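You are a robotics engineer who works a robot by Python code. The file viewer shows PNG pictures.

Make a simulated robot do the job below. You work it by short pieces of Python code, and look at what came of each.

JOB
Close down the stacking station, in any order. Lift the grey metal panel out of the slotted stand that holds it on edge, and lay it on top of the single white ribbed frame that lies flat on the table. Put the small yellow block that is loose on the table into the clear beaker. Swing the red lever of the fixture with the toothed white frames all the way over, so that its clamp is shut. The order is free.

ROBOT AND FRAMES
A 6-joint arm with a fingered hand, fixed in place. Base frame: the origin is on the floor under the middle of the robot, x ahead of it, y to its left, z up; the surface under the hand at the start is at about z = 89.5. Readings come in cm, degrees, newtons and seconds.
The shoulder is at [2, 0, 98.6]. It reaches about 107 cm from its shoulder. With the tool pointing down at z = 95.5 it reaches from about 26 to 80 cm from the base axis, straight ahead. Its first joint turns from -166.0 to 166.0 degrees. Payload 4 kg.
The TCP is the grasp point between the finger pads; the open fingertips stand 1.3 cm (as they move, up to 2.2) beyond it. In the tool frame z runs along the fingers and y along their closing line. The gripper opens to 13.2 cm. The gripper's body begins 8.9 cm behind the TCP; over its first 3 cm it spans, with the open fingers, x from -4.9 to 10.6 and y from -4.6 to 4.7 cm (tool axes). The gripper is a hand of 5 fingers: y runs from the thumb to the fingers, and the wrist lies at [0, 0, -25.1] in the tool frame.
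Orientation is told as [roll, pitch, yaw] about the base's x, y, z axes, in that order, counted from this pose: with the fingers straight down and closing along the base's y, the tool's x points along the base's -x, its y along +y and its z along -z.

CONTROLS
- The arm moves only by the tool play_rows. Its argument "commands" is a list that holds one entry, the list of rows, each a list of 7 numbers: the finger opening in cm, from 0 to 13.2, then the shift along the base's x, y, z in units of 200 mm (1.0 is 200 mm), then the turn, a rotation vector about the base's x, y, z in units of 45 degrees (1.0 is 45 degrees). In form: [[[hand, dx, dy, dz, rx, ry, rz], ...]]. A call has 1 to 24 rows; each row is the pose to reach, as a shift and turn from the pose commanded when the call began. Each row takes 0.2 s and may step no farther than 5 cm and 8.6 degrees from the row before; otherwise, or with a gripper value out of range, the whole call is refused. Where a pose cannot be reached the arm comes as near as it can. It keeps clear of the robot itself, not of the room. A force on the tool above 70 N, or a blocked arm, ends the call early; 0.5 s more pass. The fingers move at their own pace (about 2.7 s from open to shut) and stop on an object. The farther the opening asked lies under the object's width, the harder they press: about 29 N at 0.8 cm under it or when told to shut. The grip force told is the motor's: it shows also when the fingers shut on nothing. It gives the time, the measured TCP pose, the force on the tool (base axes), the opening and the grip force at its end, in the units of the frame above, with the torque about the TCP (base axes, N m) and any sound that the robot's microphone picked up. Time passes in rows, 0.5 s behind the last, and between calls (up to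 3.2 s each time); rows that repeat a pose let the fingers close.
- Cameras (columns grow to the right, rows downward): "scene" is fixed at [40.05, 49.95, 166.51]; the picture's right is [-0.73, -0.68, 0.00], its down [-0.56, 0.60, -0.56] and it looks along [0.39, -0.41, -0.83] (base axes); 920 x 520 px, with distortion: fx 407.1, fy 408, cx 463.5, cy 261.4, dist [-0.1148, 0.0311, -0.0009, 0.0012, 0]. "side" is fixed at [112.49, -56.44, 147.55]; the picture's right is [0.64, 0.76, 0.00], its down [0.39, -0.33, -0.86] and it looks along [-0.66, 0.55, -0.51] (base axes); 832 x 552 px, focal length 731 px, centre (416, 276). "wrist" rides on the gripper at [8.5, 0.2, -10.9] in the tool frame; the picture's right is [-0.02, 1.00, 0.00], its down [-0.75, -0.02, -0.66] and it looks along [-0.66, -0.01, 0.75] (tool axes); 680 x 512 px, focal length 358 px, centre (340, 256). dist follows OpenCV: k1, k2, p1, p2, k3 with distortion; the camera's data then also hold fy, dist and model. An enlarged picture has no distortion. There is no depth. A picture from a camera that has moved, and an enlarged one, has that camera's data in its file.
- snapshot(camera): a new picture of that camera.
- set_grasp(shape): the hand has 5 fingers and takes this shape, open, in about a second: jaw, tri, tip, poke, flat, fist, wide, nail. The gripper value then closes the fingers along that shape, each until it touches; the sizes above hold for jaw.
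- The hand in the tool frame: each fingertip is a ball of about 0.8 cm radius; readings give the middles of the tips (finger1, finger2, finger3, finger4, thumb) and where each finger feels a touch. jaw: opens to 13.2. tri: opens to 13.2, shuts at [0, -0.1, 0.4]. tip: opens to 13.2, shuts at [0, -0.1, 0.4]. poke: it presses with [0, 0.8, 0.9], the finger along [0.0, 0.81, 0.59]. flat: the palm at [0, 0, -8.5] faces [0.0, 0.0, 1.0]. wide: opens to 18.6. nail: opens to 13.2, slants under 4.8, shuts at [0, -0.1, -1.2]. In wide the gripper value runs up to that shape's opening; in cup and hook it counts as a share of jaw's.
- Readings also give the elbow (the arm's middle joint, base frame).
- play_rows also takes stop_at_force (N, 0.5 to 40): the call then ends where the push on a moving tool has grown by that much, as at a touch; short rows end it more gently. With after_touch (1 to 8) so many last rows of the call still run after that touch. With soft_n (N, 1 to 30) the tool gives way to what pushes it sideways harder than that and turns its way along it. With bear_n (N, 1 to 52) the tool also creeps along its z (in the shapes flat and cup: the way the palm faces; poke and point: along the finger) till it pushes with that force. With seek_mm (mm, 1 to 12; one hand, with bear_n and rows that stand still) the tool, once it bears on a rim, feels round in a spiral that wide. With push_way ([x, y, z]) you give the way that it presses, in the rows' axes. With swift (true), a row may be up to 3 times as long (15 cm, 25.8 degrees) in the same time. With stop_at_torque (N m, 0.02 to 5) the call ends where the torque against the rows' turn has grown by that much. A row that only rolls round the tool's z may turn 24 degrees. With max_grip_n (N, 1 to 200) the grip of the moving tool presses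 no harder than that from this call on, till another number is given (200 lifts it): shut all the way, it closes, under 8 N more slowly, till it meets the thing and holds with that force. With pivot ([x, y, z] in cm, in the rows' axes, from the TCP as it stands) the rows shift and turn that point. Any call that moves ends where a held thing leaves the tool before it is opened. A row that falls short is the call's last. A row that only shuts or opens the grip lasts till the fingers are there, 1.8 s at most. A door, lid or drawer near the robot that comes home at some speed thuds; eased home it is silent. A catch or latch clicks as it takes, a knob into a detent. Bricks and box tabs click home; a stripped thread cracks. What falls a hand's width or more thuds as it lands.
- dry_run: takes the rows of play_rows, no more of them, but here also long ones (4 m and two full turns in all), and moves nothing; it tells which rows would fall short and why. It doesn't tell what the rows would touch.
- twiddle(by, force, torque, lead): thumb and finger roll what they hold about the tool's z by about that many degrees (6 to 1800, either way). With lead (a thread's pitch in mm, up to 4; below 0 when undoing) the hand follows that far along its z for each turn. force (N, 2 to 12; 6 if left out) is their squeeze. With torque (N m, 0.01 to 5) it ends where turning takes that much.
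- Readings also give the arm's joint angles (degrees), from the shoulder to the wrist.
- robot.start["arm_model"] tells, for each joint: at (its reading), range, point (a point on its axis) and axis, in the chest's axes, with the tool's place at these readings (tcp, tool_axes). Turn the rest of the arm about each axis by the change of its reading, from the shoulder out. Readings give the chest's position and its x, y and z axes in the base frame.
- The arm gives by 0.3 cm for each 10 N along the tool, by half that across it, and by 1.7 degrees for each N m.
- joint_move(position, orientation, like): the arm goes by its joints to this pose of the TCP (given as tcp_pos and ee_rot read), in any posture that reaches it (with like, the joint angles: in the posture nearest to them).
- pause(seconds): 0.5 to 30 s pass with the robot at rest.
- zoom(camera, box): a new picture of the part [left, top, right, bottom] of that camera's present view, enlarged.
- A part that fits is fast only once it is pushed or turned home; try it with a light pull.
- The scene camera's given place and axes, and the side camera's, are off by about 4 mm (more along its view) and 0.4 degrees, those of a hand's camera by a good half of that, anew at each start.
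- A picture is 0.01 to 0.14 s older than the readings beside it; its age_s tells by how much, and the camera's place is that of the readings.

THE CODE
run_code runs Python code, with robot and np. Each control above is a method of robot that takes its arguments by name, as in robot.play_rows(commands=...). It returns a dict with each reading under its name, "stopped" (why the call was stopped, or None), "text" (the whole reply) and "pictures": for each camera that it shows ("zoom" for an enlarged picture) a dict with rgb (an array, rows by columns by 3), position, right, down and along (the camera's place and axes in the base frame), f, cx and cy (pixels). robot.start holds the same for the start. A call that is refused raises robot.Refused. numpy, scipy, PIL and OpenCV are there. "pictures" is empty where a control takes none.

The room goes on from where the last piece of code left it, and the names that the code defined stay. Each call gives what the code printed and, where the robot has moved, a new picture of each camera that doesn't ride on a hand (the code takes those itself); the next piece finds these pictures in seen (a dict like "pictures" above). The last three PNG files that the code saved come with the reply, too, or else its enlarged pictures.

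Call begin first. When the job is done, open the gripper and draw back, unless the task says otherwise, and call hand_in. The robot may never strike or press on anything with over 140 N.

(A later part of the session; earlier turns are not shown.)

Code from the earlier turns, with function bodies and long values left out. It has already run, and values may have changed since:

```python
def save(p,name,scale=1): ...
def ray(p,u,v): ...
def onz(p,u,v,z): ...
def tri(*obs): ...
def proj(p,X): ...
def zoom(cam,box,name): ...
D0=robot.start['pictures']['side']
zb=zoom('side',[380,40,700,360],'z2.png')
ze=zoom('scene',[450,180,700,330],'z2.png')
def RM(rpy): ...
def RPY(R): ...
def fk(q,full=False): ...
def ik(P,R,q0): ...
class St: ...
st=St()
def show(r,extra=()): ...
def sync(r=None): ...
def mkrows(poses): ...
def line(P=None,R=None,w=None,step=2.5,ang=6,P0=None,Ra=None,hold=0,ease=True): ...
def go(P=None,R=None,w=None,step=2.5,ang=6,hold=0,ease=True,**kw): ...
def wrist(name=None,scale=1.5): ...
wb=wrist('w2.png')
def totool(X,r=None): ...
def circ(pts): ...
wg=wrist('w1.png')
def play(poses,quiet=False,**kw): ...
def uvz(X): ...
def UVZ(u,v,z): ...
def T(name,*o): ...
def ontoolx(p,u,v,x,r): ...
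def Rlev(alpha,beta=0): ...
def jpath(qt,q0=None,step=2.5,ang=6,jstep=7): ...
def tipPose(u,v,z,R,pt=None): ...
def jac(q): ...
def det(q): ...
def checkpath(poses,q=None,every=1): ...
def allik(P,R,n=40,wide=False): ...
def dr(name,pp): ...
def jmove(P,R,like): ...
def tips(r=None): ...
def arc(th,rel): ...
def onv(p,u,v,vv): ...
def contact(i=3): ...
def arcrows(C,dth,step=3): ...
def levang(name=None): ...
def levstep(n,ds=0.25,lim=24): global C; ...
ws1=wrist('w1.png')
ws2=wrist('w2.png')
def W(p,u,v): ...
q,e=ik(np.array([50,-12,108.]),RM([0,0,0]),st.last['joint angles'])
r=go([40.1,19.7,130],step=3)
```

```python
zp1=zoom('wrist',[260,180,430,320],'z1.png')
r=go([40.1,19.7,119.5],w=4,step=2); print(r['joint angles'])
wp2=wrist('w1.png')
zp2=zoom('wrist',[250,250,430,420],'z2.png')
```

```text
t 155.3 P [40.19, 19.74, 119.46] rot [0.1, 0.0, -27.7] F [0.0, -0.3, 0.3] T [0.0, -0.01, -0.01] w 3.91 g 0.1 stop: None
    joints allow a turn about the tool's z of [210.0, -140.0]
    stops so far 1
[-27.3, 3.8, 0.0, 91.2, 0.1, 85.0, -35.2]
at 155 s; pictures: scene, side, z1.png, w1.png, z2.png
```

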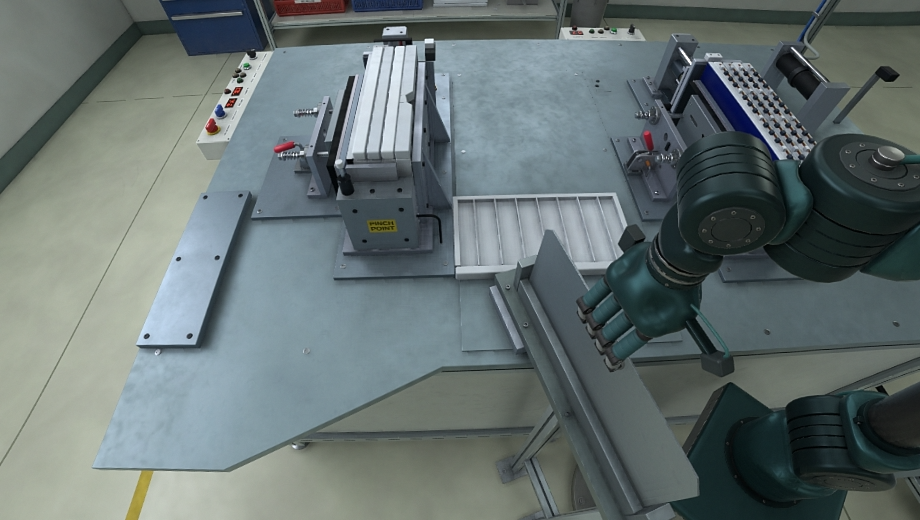

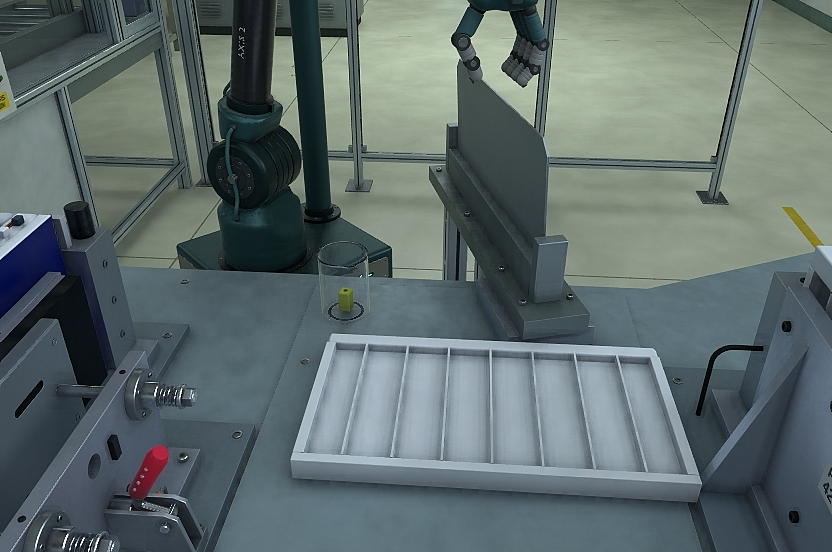

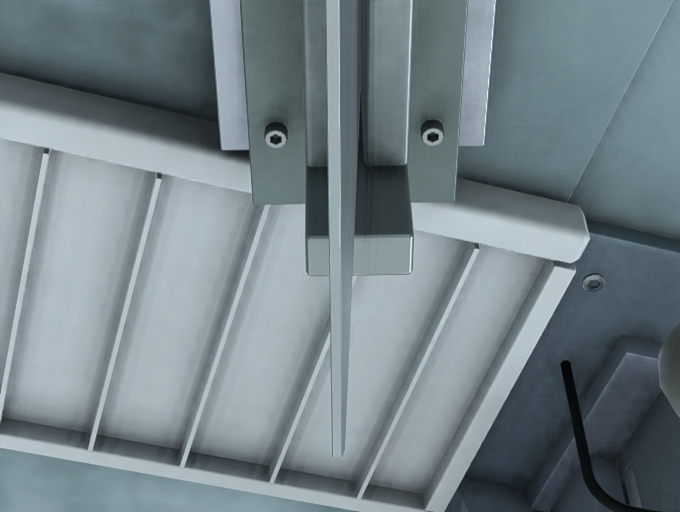

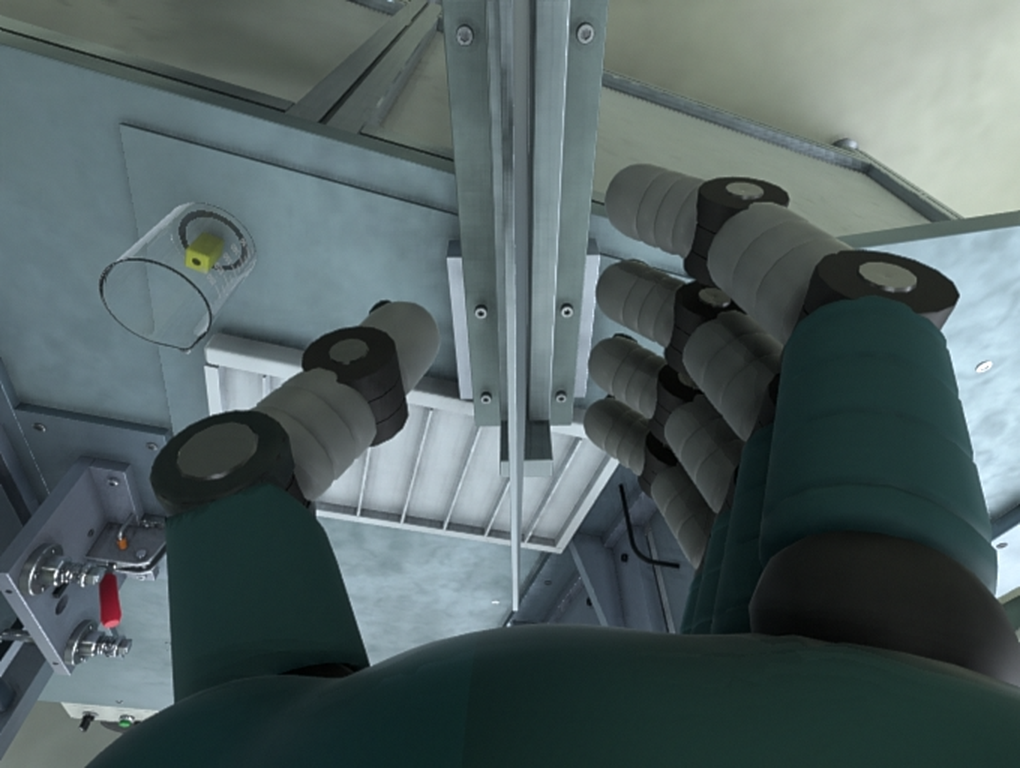

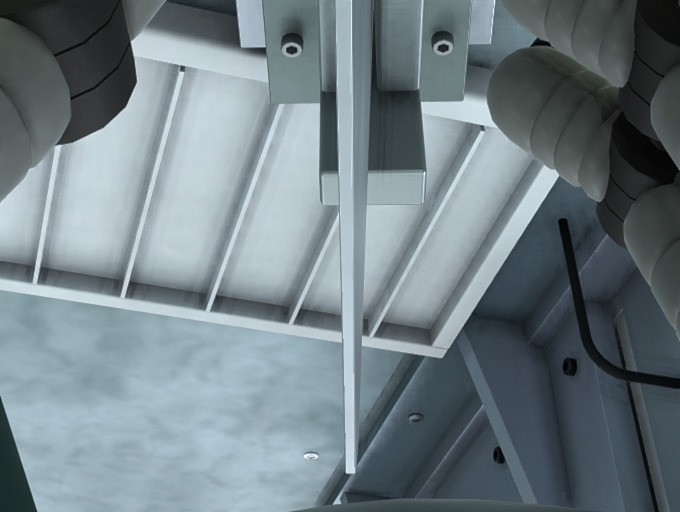

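```python
X=T('top far corner',(zp1,337,456),(zp2,350.5,472)); print(totool(X))
X=T('top far corner all',(zp1,337,456),(zp2,350.5,472),(ze,376,178),(zb,421,166)); print(totool(X))
for p,pts in ((zp2,[(344,0),(350.5,472)]),(wp2,[(506/1.5,0),(507.5/1.5,150/1.5)]),(zp1,[(333,0),(337,456)])):
    print([totool(onz(p,u,v,116.7)) for u,v in pts])
print('screws',[totool(onz(wp2,u/1.5,v/1.5,95.6)) for u,v in [(464,35),(586,33),(481,312),(567,311),(486,399),(561,397)]])
print('post',[totool(onz(zp2,u,v,104.2)) for u,v in [(320,172),(425,171),(322,205),(425,204)]])
print('thick',totool(onz(zp2,337,0,116.7)),totool(onz(zp2,351,0,116.7)))
```

```text
top far corner [ 57.06  10.67 116.85] uvz [ 47.89  32.8  116.85] [0.03, 0.03]
[-19.15  -0.19   2.61]
top far corner all [ 57.08  10.71 116.65] uvz [ 47.93  32.79 116.65] [0.15, 0.19, 0.3, 0.11]
[-19.15  -0.15   2.81]
[array([-3.02, -0.13,  2.76]), array([-19.44,  -0.22,   2.76])]
[array([ 7.17, -0.09,  2.76]), array([ 4.17, -0.12,  2.76])]
[array([-4.97, -0.09,  2.76]), array([-19.32,  -0.16,   2.76])]
screws [array([ 3.59, -2.63, 23.86]), array([ 3.56,  4.05, 23.87]), array([-14.46,  -2.67,  23.86]), array([-14.49,   3.94,  23.87]), array([-23.57,  -2.73,  23.86]), array([-23.45,   3.87,  23.87])]
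post [array([-21.84,  -1.3 ,  15.26]), array([-21.86,   2.56,  15.26]), array([-23.75,  -1.29,  15.26]), array([-23.76,   2.62,  15.26])]
thick [-3.02 -0.24  2.76] [-3.02 -0.01  2.76]
at 155 s; pictures: none, as the robot has not moved
```

```python
r=robot.pause(seconds=1); print('tare',r['mean force'],r['ft_torque'])
r=go([40.15,19.72,114.9],step=1,stop_at_force=5)
r=go(w=0,hold=10,max_grip_n=200); print(r['fingertips'])
wp3=wrist('w1.png')
r=go(st.P+[0,0,1.5],step=0.4,hold=4); print(r['fingertips'])
z1=zoom('side',[410,20,610,220],'z1.png')
```

```text
tare [-0.21, -0.1, 0.32] [0.01, -0.03, -0.03]
t 158.6 P [40.01, 19.66, 114.93] rot [0.1, 0.0, -27.7] F [0.3, 0.7, 0.1] T [-0.01, -0.03, -0.05] w 3.91 g 0.1 stop: None
    joints allow a turn about the tool's z of [200.0, -130.0]
    stops so far 1
t 162.4 P [40.05, 19.83, 115.21] rot [0.5, 0.3, -27.8] F [0.2, 6.1, 8.4] T [0.38, 0.0, -0.04] w 0.0 g 29.3 stop: None
    mean force [-0.29, 3.72, 4.79]
    touch [[3.53, 0.05, 0.63], [1.18, 0.05, 0.57], [-1.12, 0.14, 0.62], [-3.5, 0.07, 0.58], [0.02, -0.29, 0.21]]
    joints allow a turn about the tool's z of [200.0, -130.0]
    stops so far 1
[[3.49, 0.69, 0.46], [1.23, 0.65, 0.5], [-1.25, 0.62, 0.48], [-3.56, 0.56, 0.57], [0.03, -0.89, 0.28]]
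t 164.5 P [40.11, 19.86, 116.41] rot [0.2, 0.1, -27.6] F [-0.1, 2.2, -0.3] T [0.16, -0.02, -0.04] w 0.0 g 28.9 stop: None
    mean force [0.38, 2.64, -0.73]
    touch [[3.51, 0.14, 0.56], [1.19, 0.11, 0.59], [-1.06, 0.1, 0.49], [-3.5, 0.03, 0.59], [0.06, -0.19, 0.27]]
    joints allow a turn about the tool's z of [210.0, -140.0]
    stops so far 1
[[3.5, 0.6, 0.48], [1.23, 0.65, 0.5], [-1.25, 0.62, 0.48], [-3.56, 0.56, 0.57], [0.03, -0.89, 0.28]]
at 165 s; pictures: scene, side, w1.png, z1.png
```

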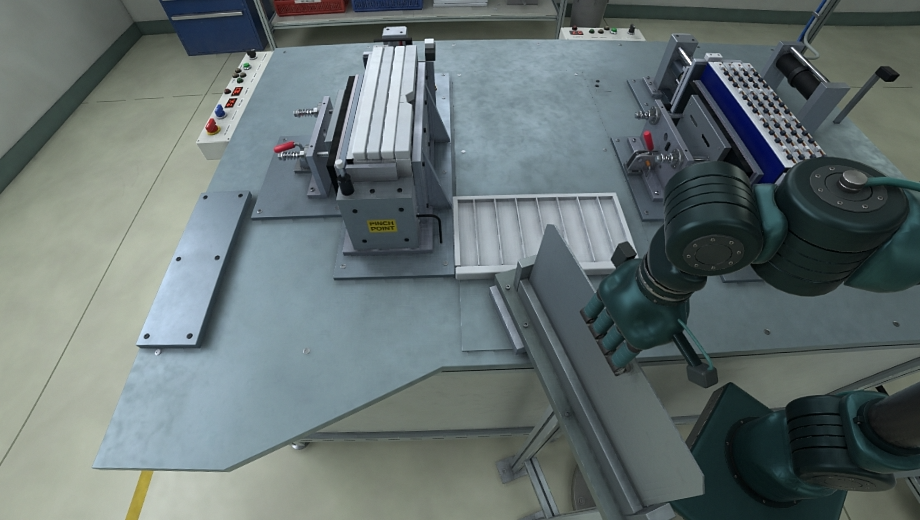

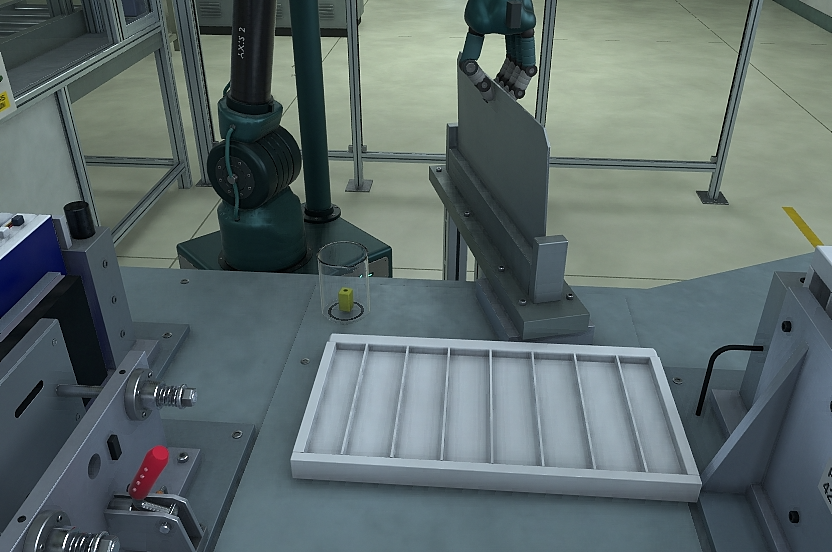

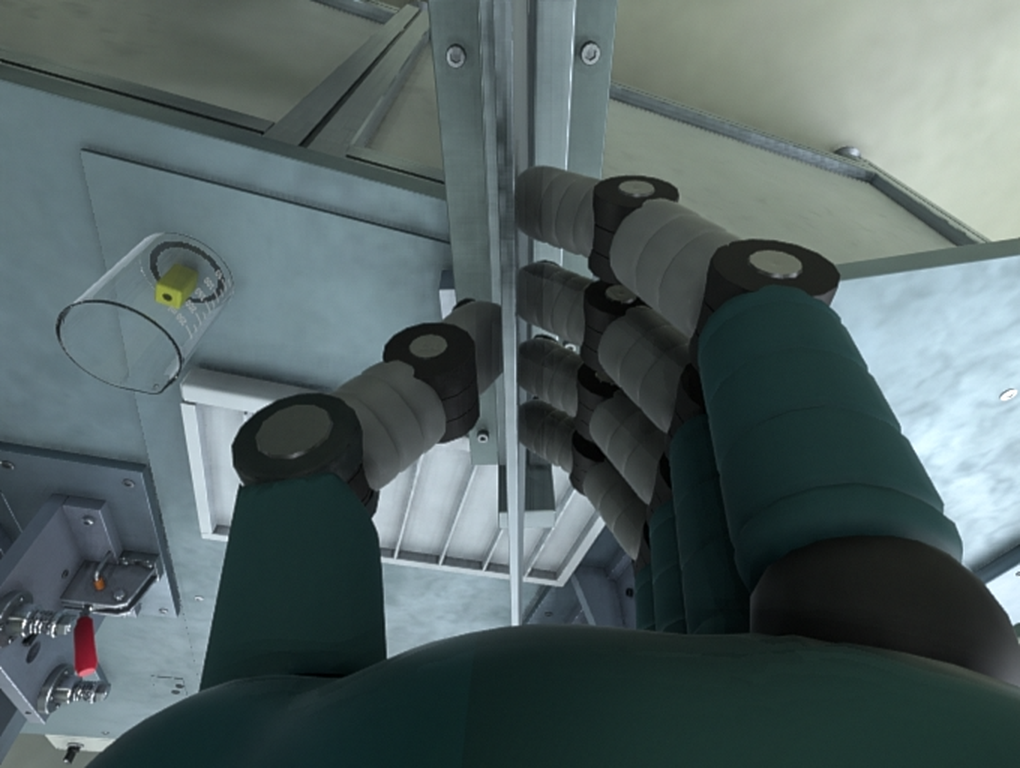

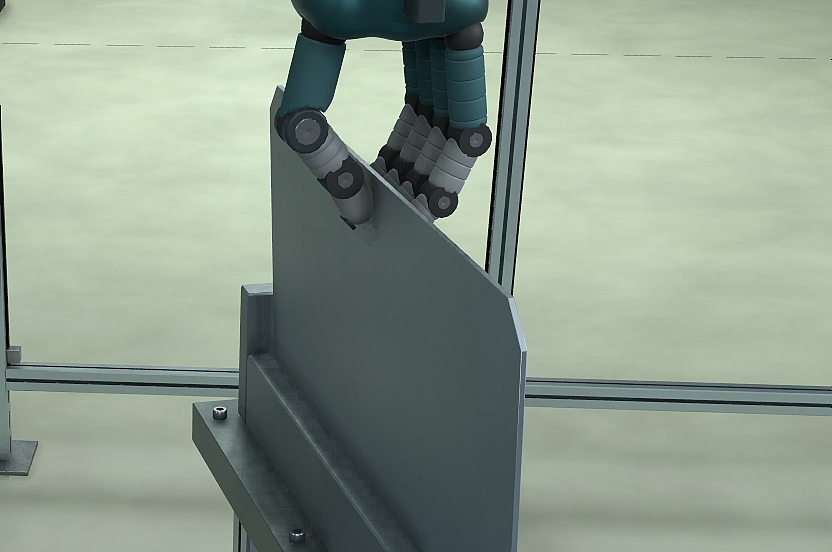

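```python
ty=st.R[:,1].copy(); tx=st.R[:,0].copy()
r=go(st.P+0.7*ty,step=0.25,hold=5)
r=go(st.P+[0,0,0.6],step=0.3,hold=5)
r=go(st.P-[0,0,0.6],step=0.3,hold=5)
wp4=wrist('w1.png')
```

```text
t 166.6 P [40.57, 20.32, 116.25] rot [0.2, 0.1, -27.6] F [0.7, 2.7, 0.1] T [0.13, 0.0, -0.04] w 0.0 g 28.8 stop: None
    mean force [0.06, 2.27, -0.54]
    touch [[3.55, 0.08, 0.52], [1.21, 0.09, 0.51], [-1.07, 0.16, 0.5], [-3.58, -0.05, 0.53], [0.01, -0.2, 0.26]]
    joints allow a turn about the tool's z of [210.0, -140.0]
    stops so far 1
t 168.1 P [40.43, 20.51, 117.03] rot [0.2, 0.1, -27.6] F [1.0, 2.7, -1.9] T [0.1, 0.02, 0.01] w 0.0 g 29.2 stop: None
    mean force [0.07, 1.85, -0.97]
    touch [[3.52, 0.06, 0.46], [1.19, 0.08, 0.43], [-1.04, 0.11, 0.51], [-3.49, -0.05, 0.52], [0.01, -0.21, 0.31]]
    joints allow a turn about the tool's z of [210.0, -140.0]
    stops so far 1
t 169.6 P [40.44, 20.42, 116.31] rot [0.2, 0.1, -27.6] F [-0.4, 1.4, -0.2] T [0.18, -0.01, 0.0] w 0.0 g 29.2 stop: None
    mean force [0.01, 2.16, -0.46]
    touch [[3.48, 0.11, 0.52], [1.16, 0.1, 0.52], [-1.02, 0.04, 0.55], [-3.43, 0.0, 0.48], [0.07, -0.09, 0.31]]
    joints allow a turn about the tool's z of [210.0, -140.0]
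    stops so far 1
at 170 s; pictures: scene, side, w1.png
```

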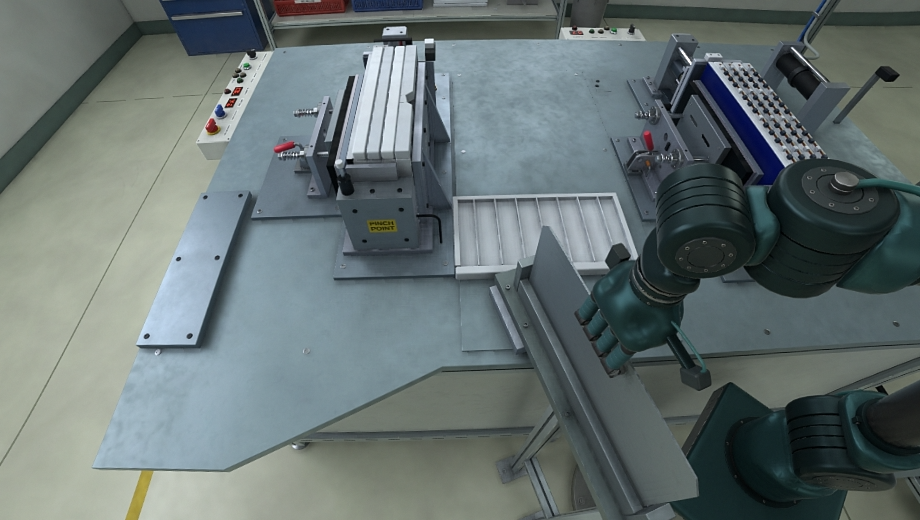

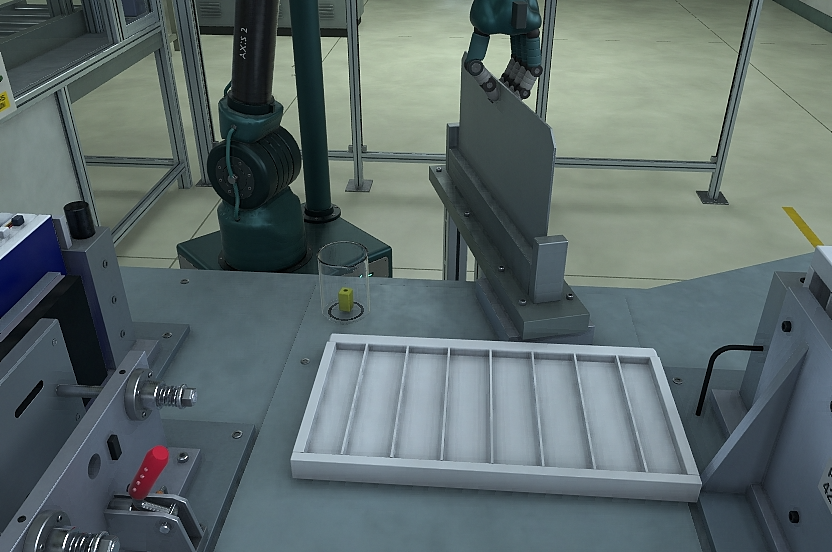

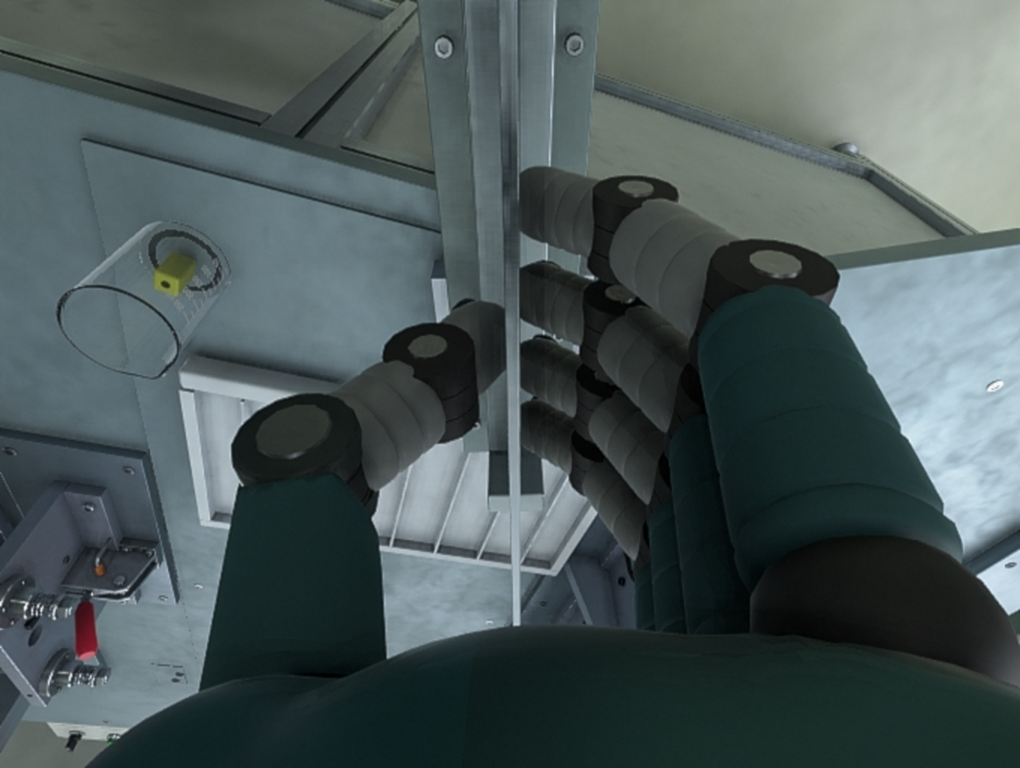

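```python
r=go([st.P[0],st.P[1],115.15],step=0.25,hold=3)
r=go(w=3.5,hold=6)
r=go(st.P+3.8*tx-0.3*ty,step=1,hold=1)
wp5=wrist('w1.png')
```

```text
t 171.8 P [40.38, 20.41, 115.12] rot [0.3, 0.2, -27.6] F [-4.3, 3.9, 4.4] T [0.24, 0.02, 0.0] w 0.0 g 29.4 stop: None
    mean force [-3.1, 4.69, 4.47]
    touch [[3.46, 0.16, 0.5], [1.12, 0.1, 0.55], [-1.07, 0.12, 0.53], [-3.51, 0.1, 0.5], [0.01, -0.19, 0.27]]
    joints allow a turn about the tool's z of [200.0, -140.0]
    stops so far 1
t 175.0 P [40.39, 20.41, 115.12] rot [0.3, 0.2, -27.6] F [-0.3, 0.2, -1.0] T [-0.01, 0.0, 0.01] w 3.42 g 0.0 stop: None
    mean force [-0.44, 0.61, 0.88]
    joints allow a turn about the tool's z of [200.0, -140.0]
    stops so far 1
t 176.6 P [36.82, 21.94, 115.1] rot [0.2, 0.3, -27.5] F [0.3, 0.1, -0.3] T [-0.02, -0.02, 0.02] w 3.42 g 0.0 stop: None
    joints allow a turn about the tool's z of [200.0, -140.0]
    stops so far 1
at 177 s; pictures: scene, side, w1.png
```

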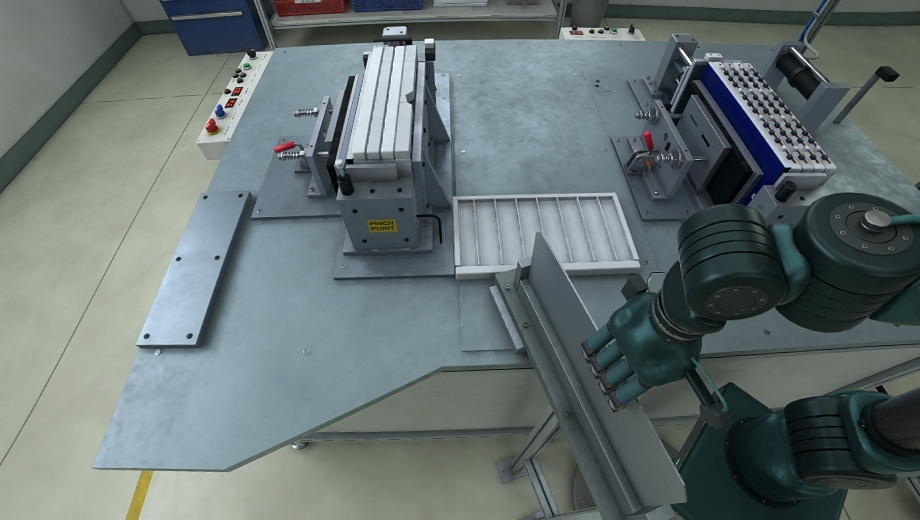

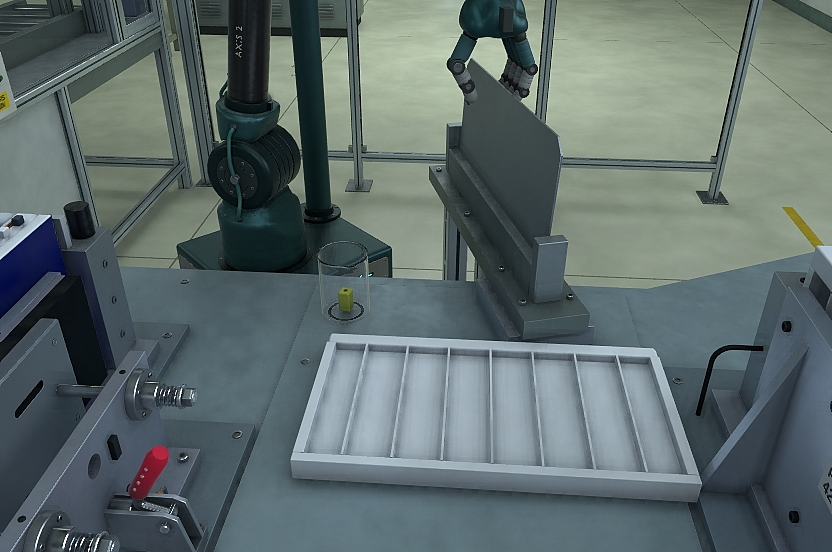

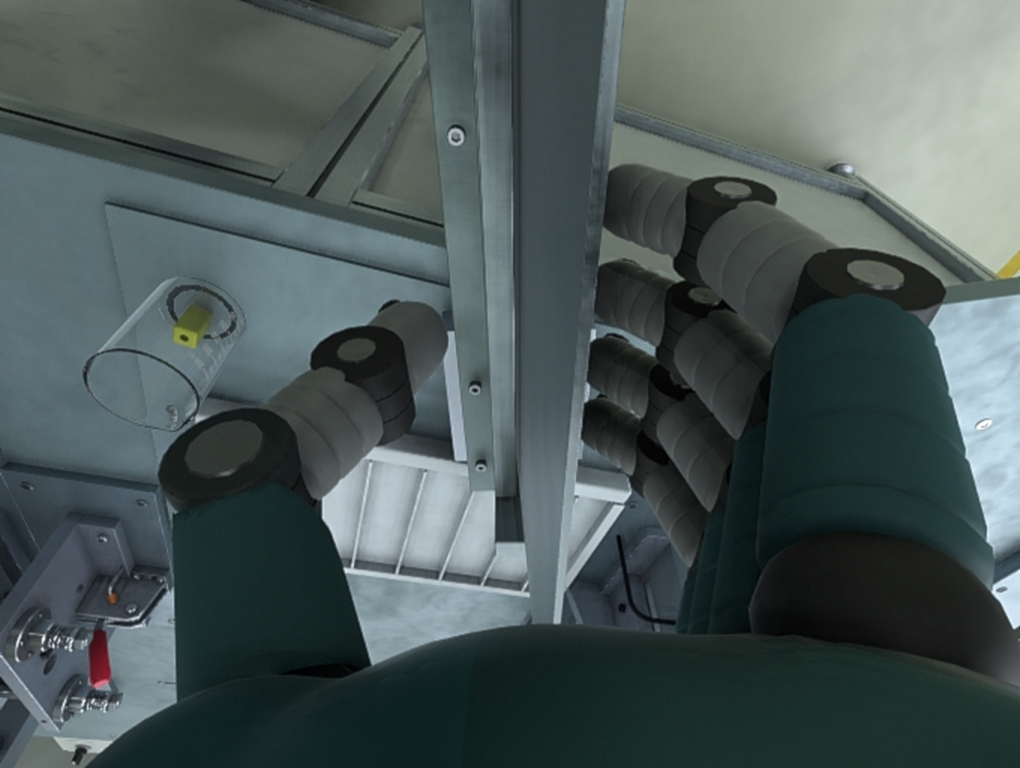

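```python
r=go(st.P+0.45*ty-[0,0,0.15],step=0.5,quiet=True)
r=go(w=0,hold=10); print(r['fingertips'])
r=go(st.P+[0,0,3],step=0.5,hold=3,stop_at_force=15)
wp6=wrist('w1.png')
r=go(st.P+[0,0,3.5],step=0.4,hold=5,stop_at_force=15); print(r['fingertips'],r['joint angles'])
wp7=wrist('w2.png')
z1=zoom('side',[400,0,640,260],'z1.png')
```

```text
t 181.3 P [37.13, 22.32, 115.18] rot [0.4, 0.0, -27.8] F [-3.6, 2.9, 5.1] T [0.16, 0.01, -0.04] w 0.01 g 28.6 stop: None
    mean force [-1.84, 2.2, 3.68]
    touch [[3.5, -0.1, 0.45], [1.25, -0.1, 0.61], [-1.04, -0.11, 0.64], [-3.48, -0.05, 0.48], [0.0, -0.38, 0.22]]
    joints allow a turn about the tool's z of [200.0, -140.0]
    stops so far 1
[[3.56, 0.48, 0.45], [1.2, 0.5, 0.61], [-1.25, 0.53, 0.64], [-3.47, 0.5, 0.38], [0.04, -1.08, 0.23]]
t 183.7 P [37.26, 22.16, 118.0] rot [0.3, -0.1, -27.7] F [1.5, -0.9, 0.9] T [0.12, -0.01, -0.08] w 0.01 g 29.0 stop: None
    mean force [1.38, -1.0, -0.24]
    touch [[3.47, -0.14, 0.45], [1.22, -0.06, 0.47], [-1.18, -0.07, 0.58], [-3.51, -0.02, 0.51], [0.0, -0.44, 0.21]]
    joints allow a turn about the tool's z of [200.0, -140.0]
    stops so far 1
t 187.1 P [37.34, 22.24, 121.54] rot [0.2, -0.2, -27.6] F [0.6, -0.8, 0.5] T [0.11, -0.04, -0.04] w 0.01 g 29.2 stop: None
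    mean force [1.08, -1.01, -0.42]
    touch [[3.51, -0.07, 0.43], [1.18, -0.13, 0.49], [-1.25, -0.11, 0.48], [-3.53, -0.09, 0.58], [0.02, -0.41, 0.31]]
    joints allow a turn about the tool's z of [220.0, -160.0]
    stops so far 1
[[3.43, 0.52, 0.52], [1.18, 0.54, 0.63], [-1.25, 0.53, 0.64], [-3.53, 0.47, 0.43], [-0.01, -1.09, 0.21]] [-32.5, 2.0, 0.0, 90.0, 1.2, 87.7, -31.1]
at 187 s; pictures: scene, side, w1.png, w2.png, z1.png
```

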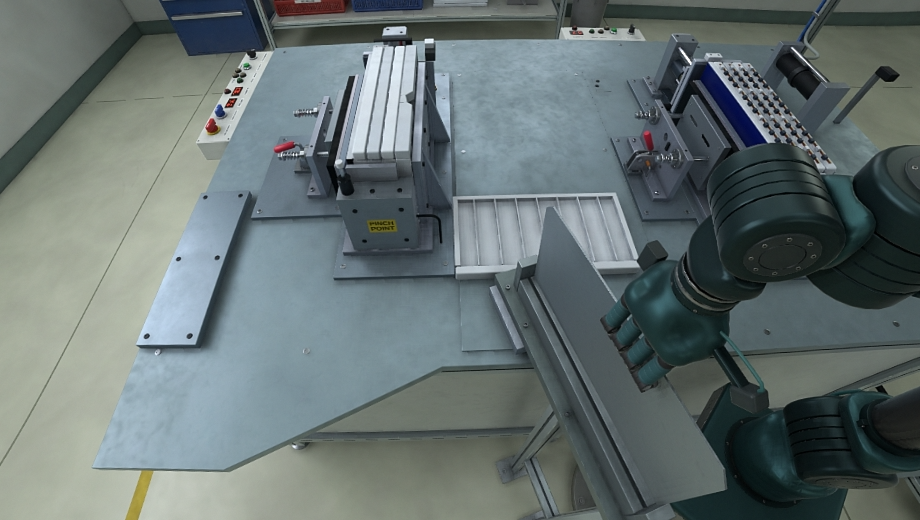

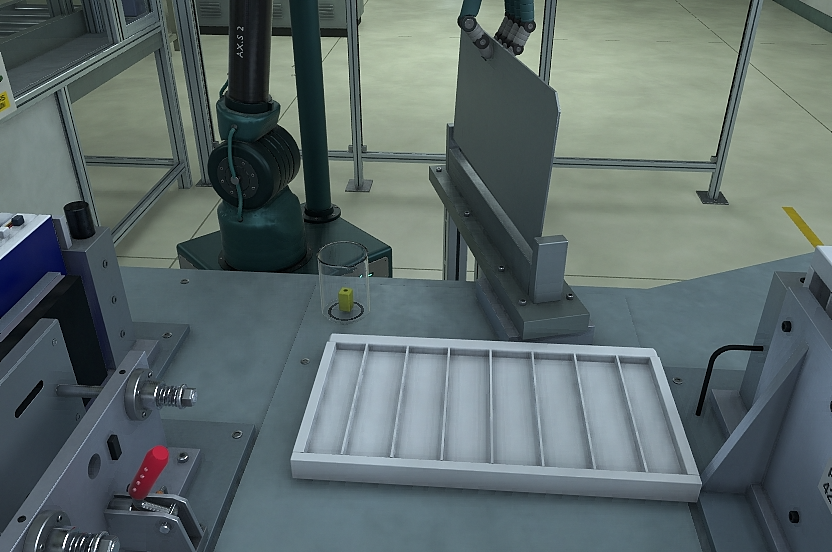

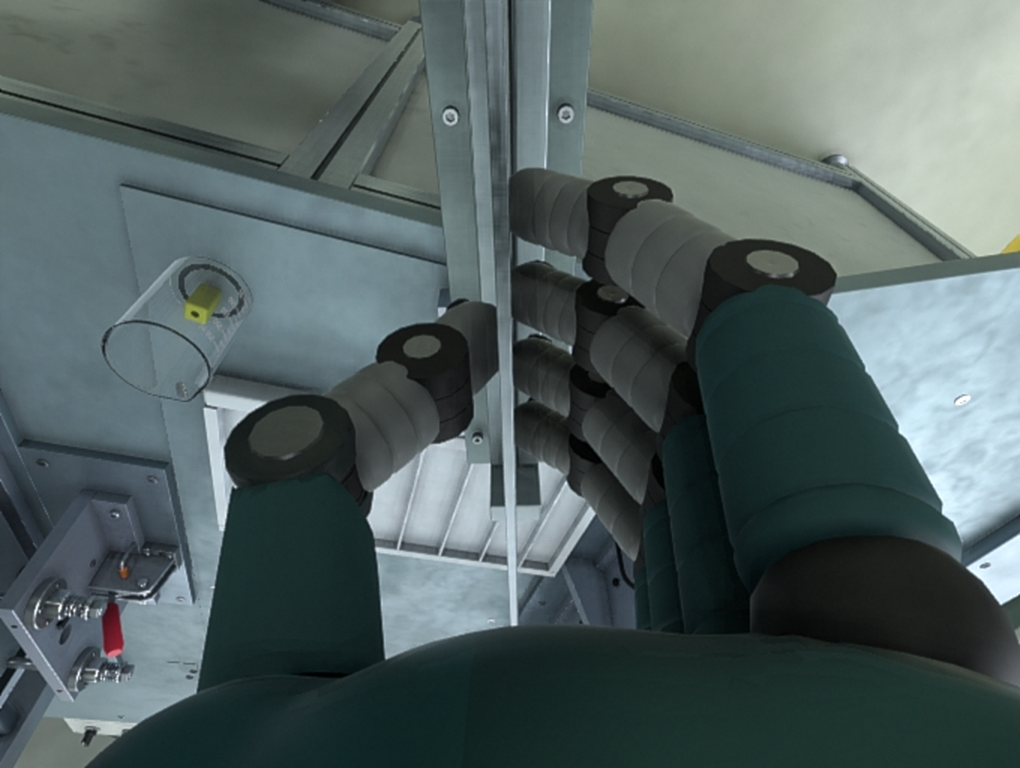

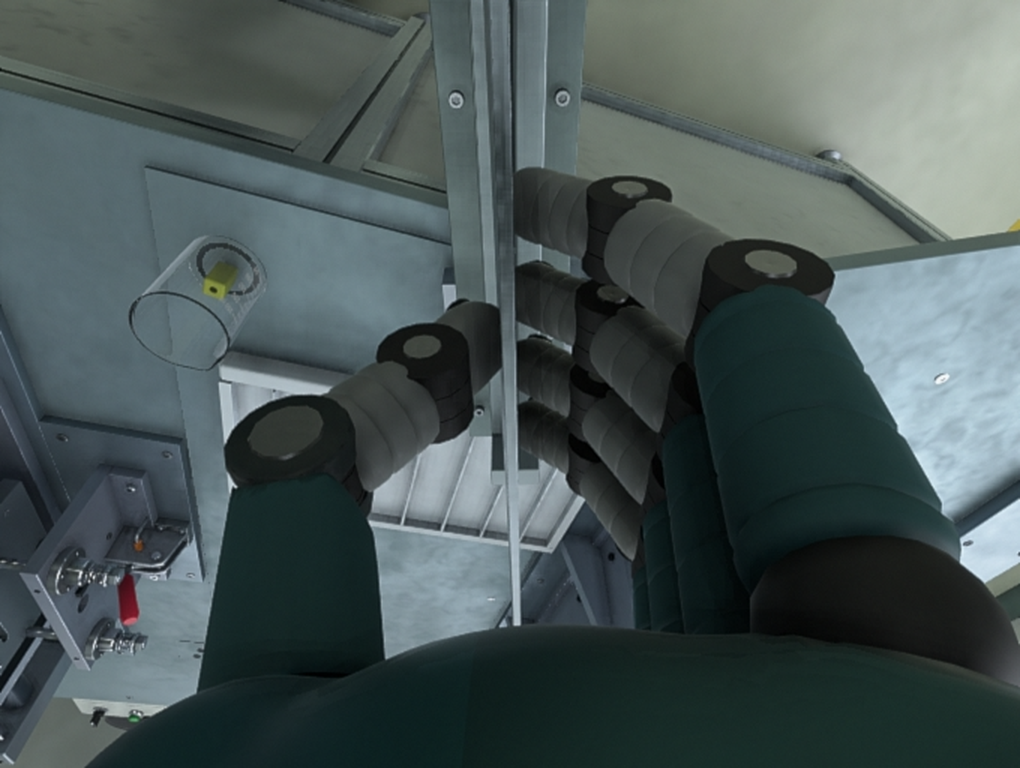

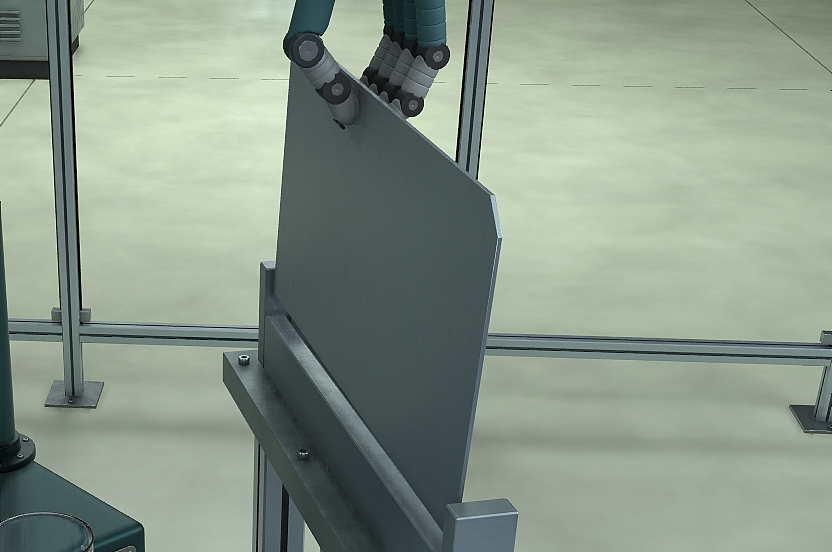

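```python
r=go(st.P+[0,0,6.5],step=1.0,hold=4); print(r['fingertips'],r['joint angles'])
wp8=wrist('w2.png')
z1=zoom('side',[400,0,640,260],'z1.png'); z2=zoom('scene',[500,140,820,520],'z2.png')
```

```text
t 189.8 P [37.22, 22.2, 128.13] rot [0.2, 0.1, -27.6] F [-1.5, 0.3, 1.4] T [0.12, 0.09, -0.02] w 0.01 g 29.2 stop: None
    mean force [-1.21, 0.24, 0.0]
    touch [[3.4, -0.06, 0.52], [1.09, -0.07, 0.53], [-1.26, -0.16, 0.5], [-3.57, 0.01, 0.51], [-0.03, -0.4, 0.31]]
    joints allow a turn about the tool's z of [200.0, -140.0]
    stops so far 1
[[3.43, 0.52, 0.52], [1.15, 0.34, 0.51], [-1.25, 0.53, 0.64], [-3.53, 0.47, 0.43], [0.0, -1.0, 0.14]] [-32.5, 3.6, 0.0, 77.6, 1.3, 98.7, -31.2]
at 190 s; pictures: scene, side, w2.png, z1.png, z2.png
```

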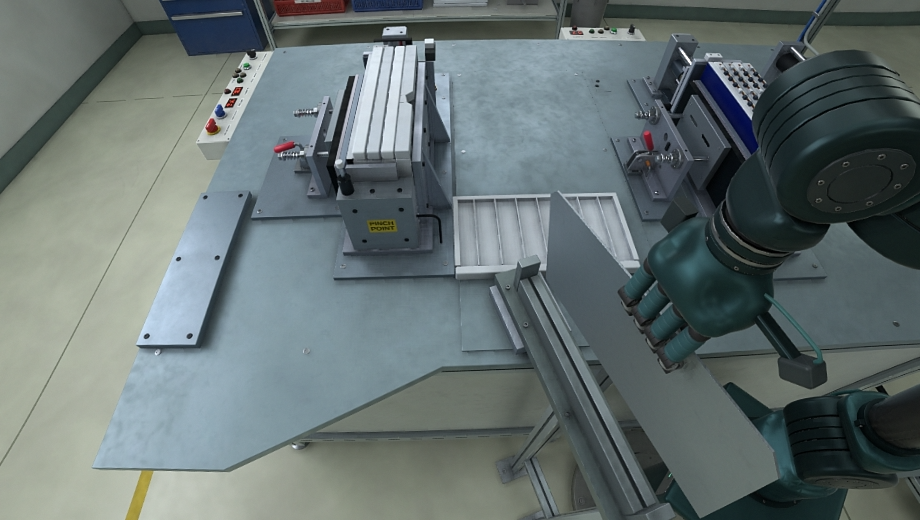

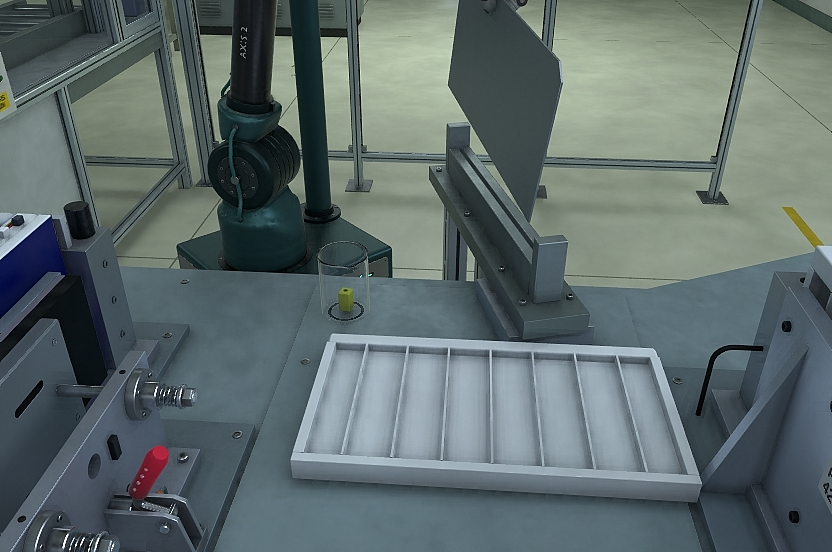

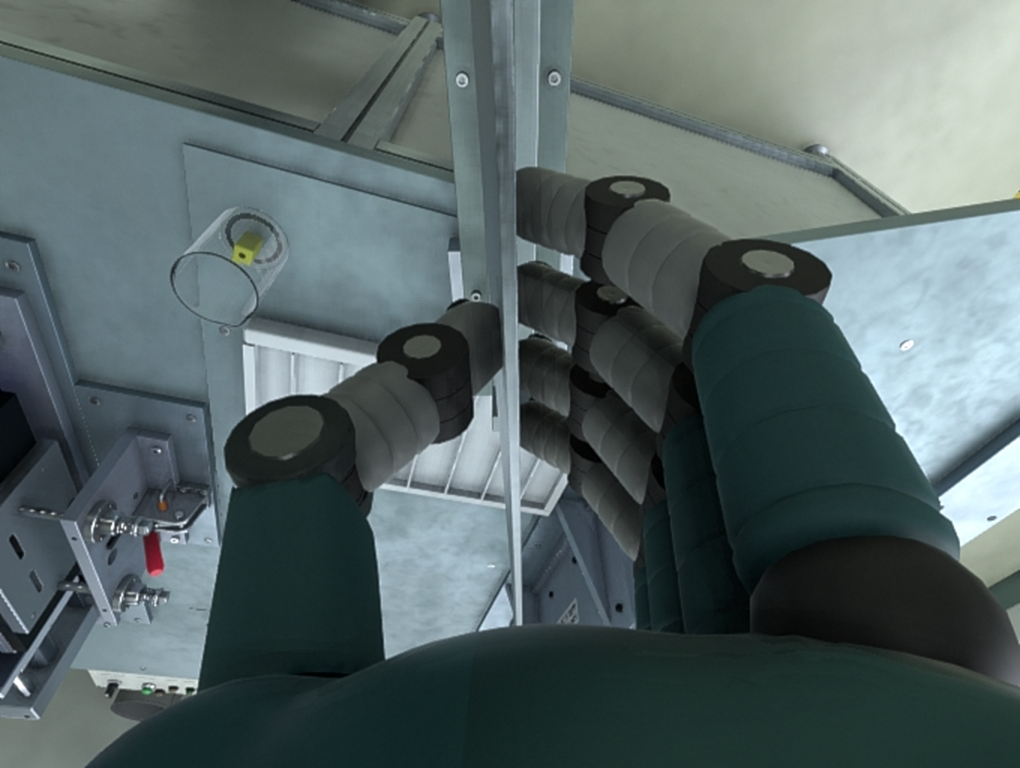

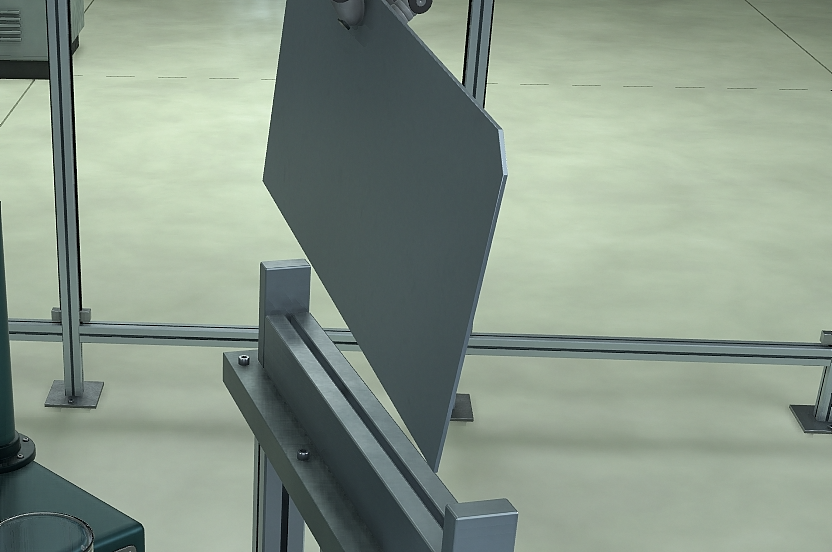

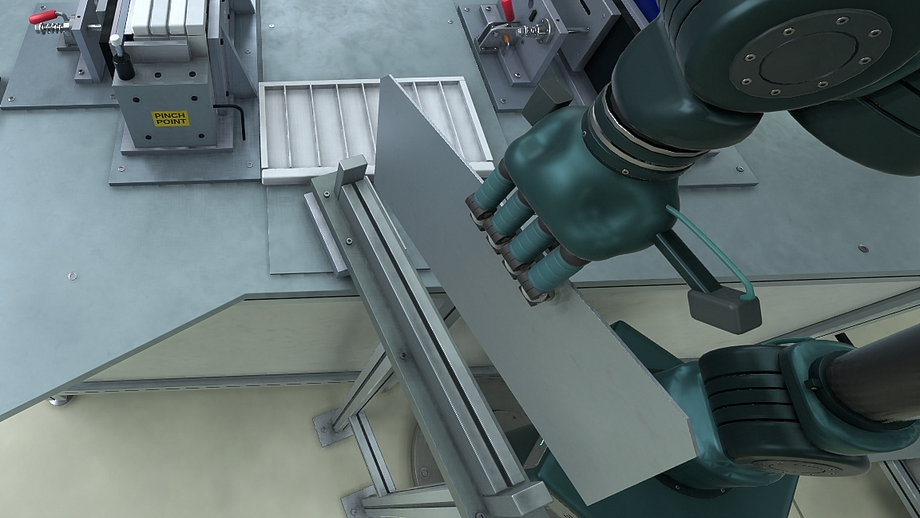

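```python
def TT(name,*o):
    X,e=tri(*o); print(name,X,'tool',totool(X),e); return X
A=TT('far bottom',(z1,436,473),(z2,374,186))
B=TT('near bottom',(z1,263,180),(z2,588,505))
Cc=TT('far top',(z1,500,127),(z2,390,75))
D=TT('far side',(z1,505,176),(z2,381,79))
print(np.linalg.norm(A-B),np.degrees(np.arcsin((A-B)[2]/np.linalg.norm(A-B))))
z3=zoom('side',[400,0,640,260],'z1.png')
r=robot.pause(seconds=0.5); st.last=r; show(r)
z4=zoom('side',[400,0,640,260],'z2.png')
```

```text
far bottom [ 55.49  11.49 103.87] tool [-21.19  -1.11  24.21] [0.06, 0.06]
near bottom [ 18.87  30.01 110.85] tool [19.85 -1.64 17.31] [0.15, 0.15]
far top [ 57.5   11.91 125.7 ] tool [-22.74   0.27   2.4 ] [0.06, 0.06]
far side [ 58.86  11.07 123.44] tool [-24.34   0.14   4.64] [0.06, 0.06]
41.62015518851893 -9.651603831895645
t 190.3 P [37.22, 22.2, 128.12] rot [0.2, 0.1, -27.6] F [-0.7, 0.1, 0.1] T [0.16, 0.14, 0.0] w 0.01 g 28.7 stop: None
    mean force [-0.6, 0.21, 0.33]
    touch [[3.46, -0.08, 0.51], [1.14, -0.06, 0.52], [-1.21, -0.12, 0.52], [-3.52, -0.03, 0.49], [-0.03, -0.42, 0.38]]
    stops so far 1
at 190 s; pictures: scene, side, z1.png, z2.png
```

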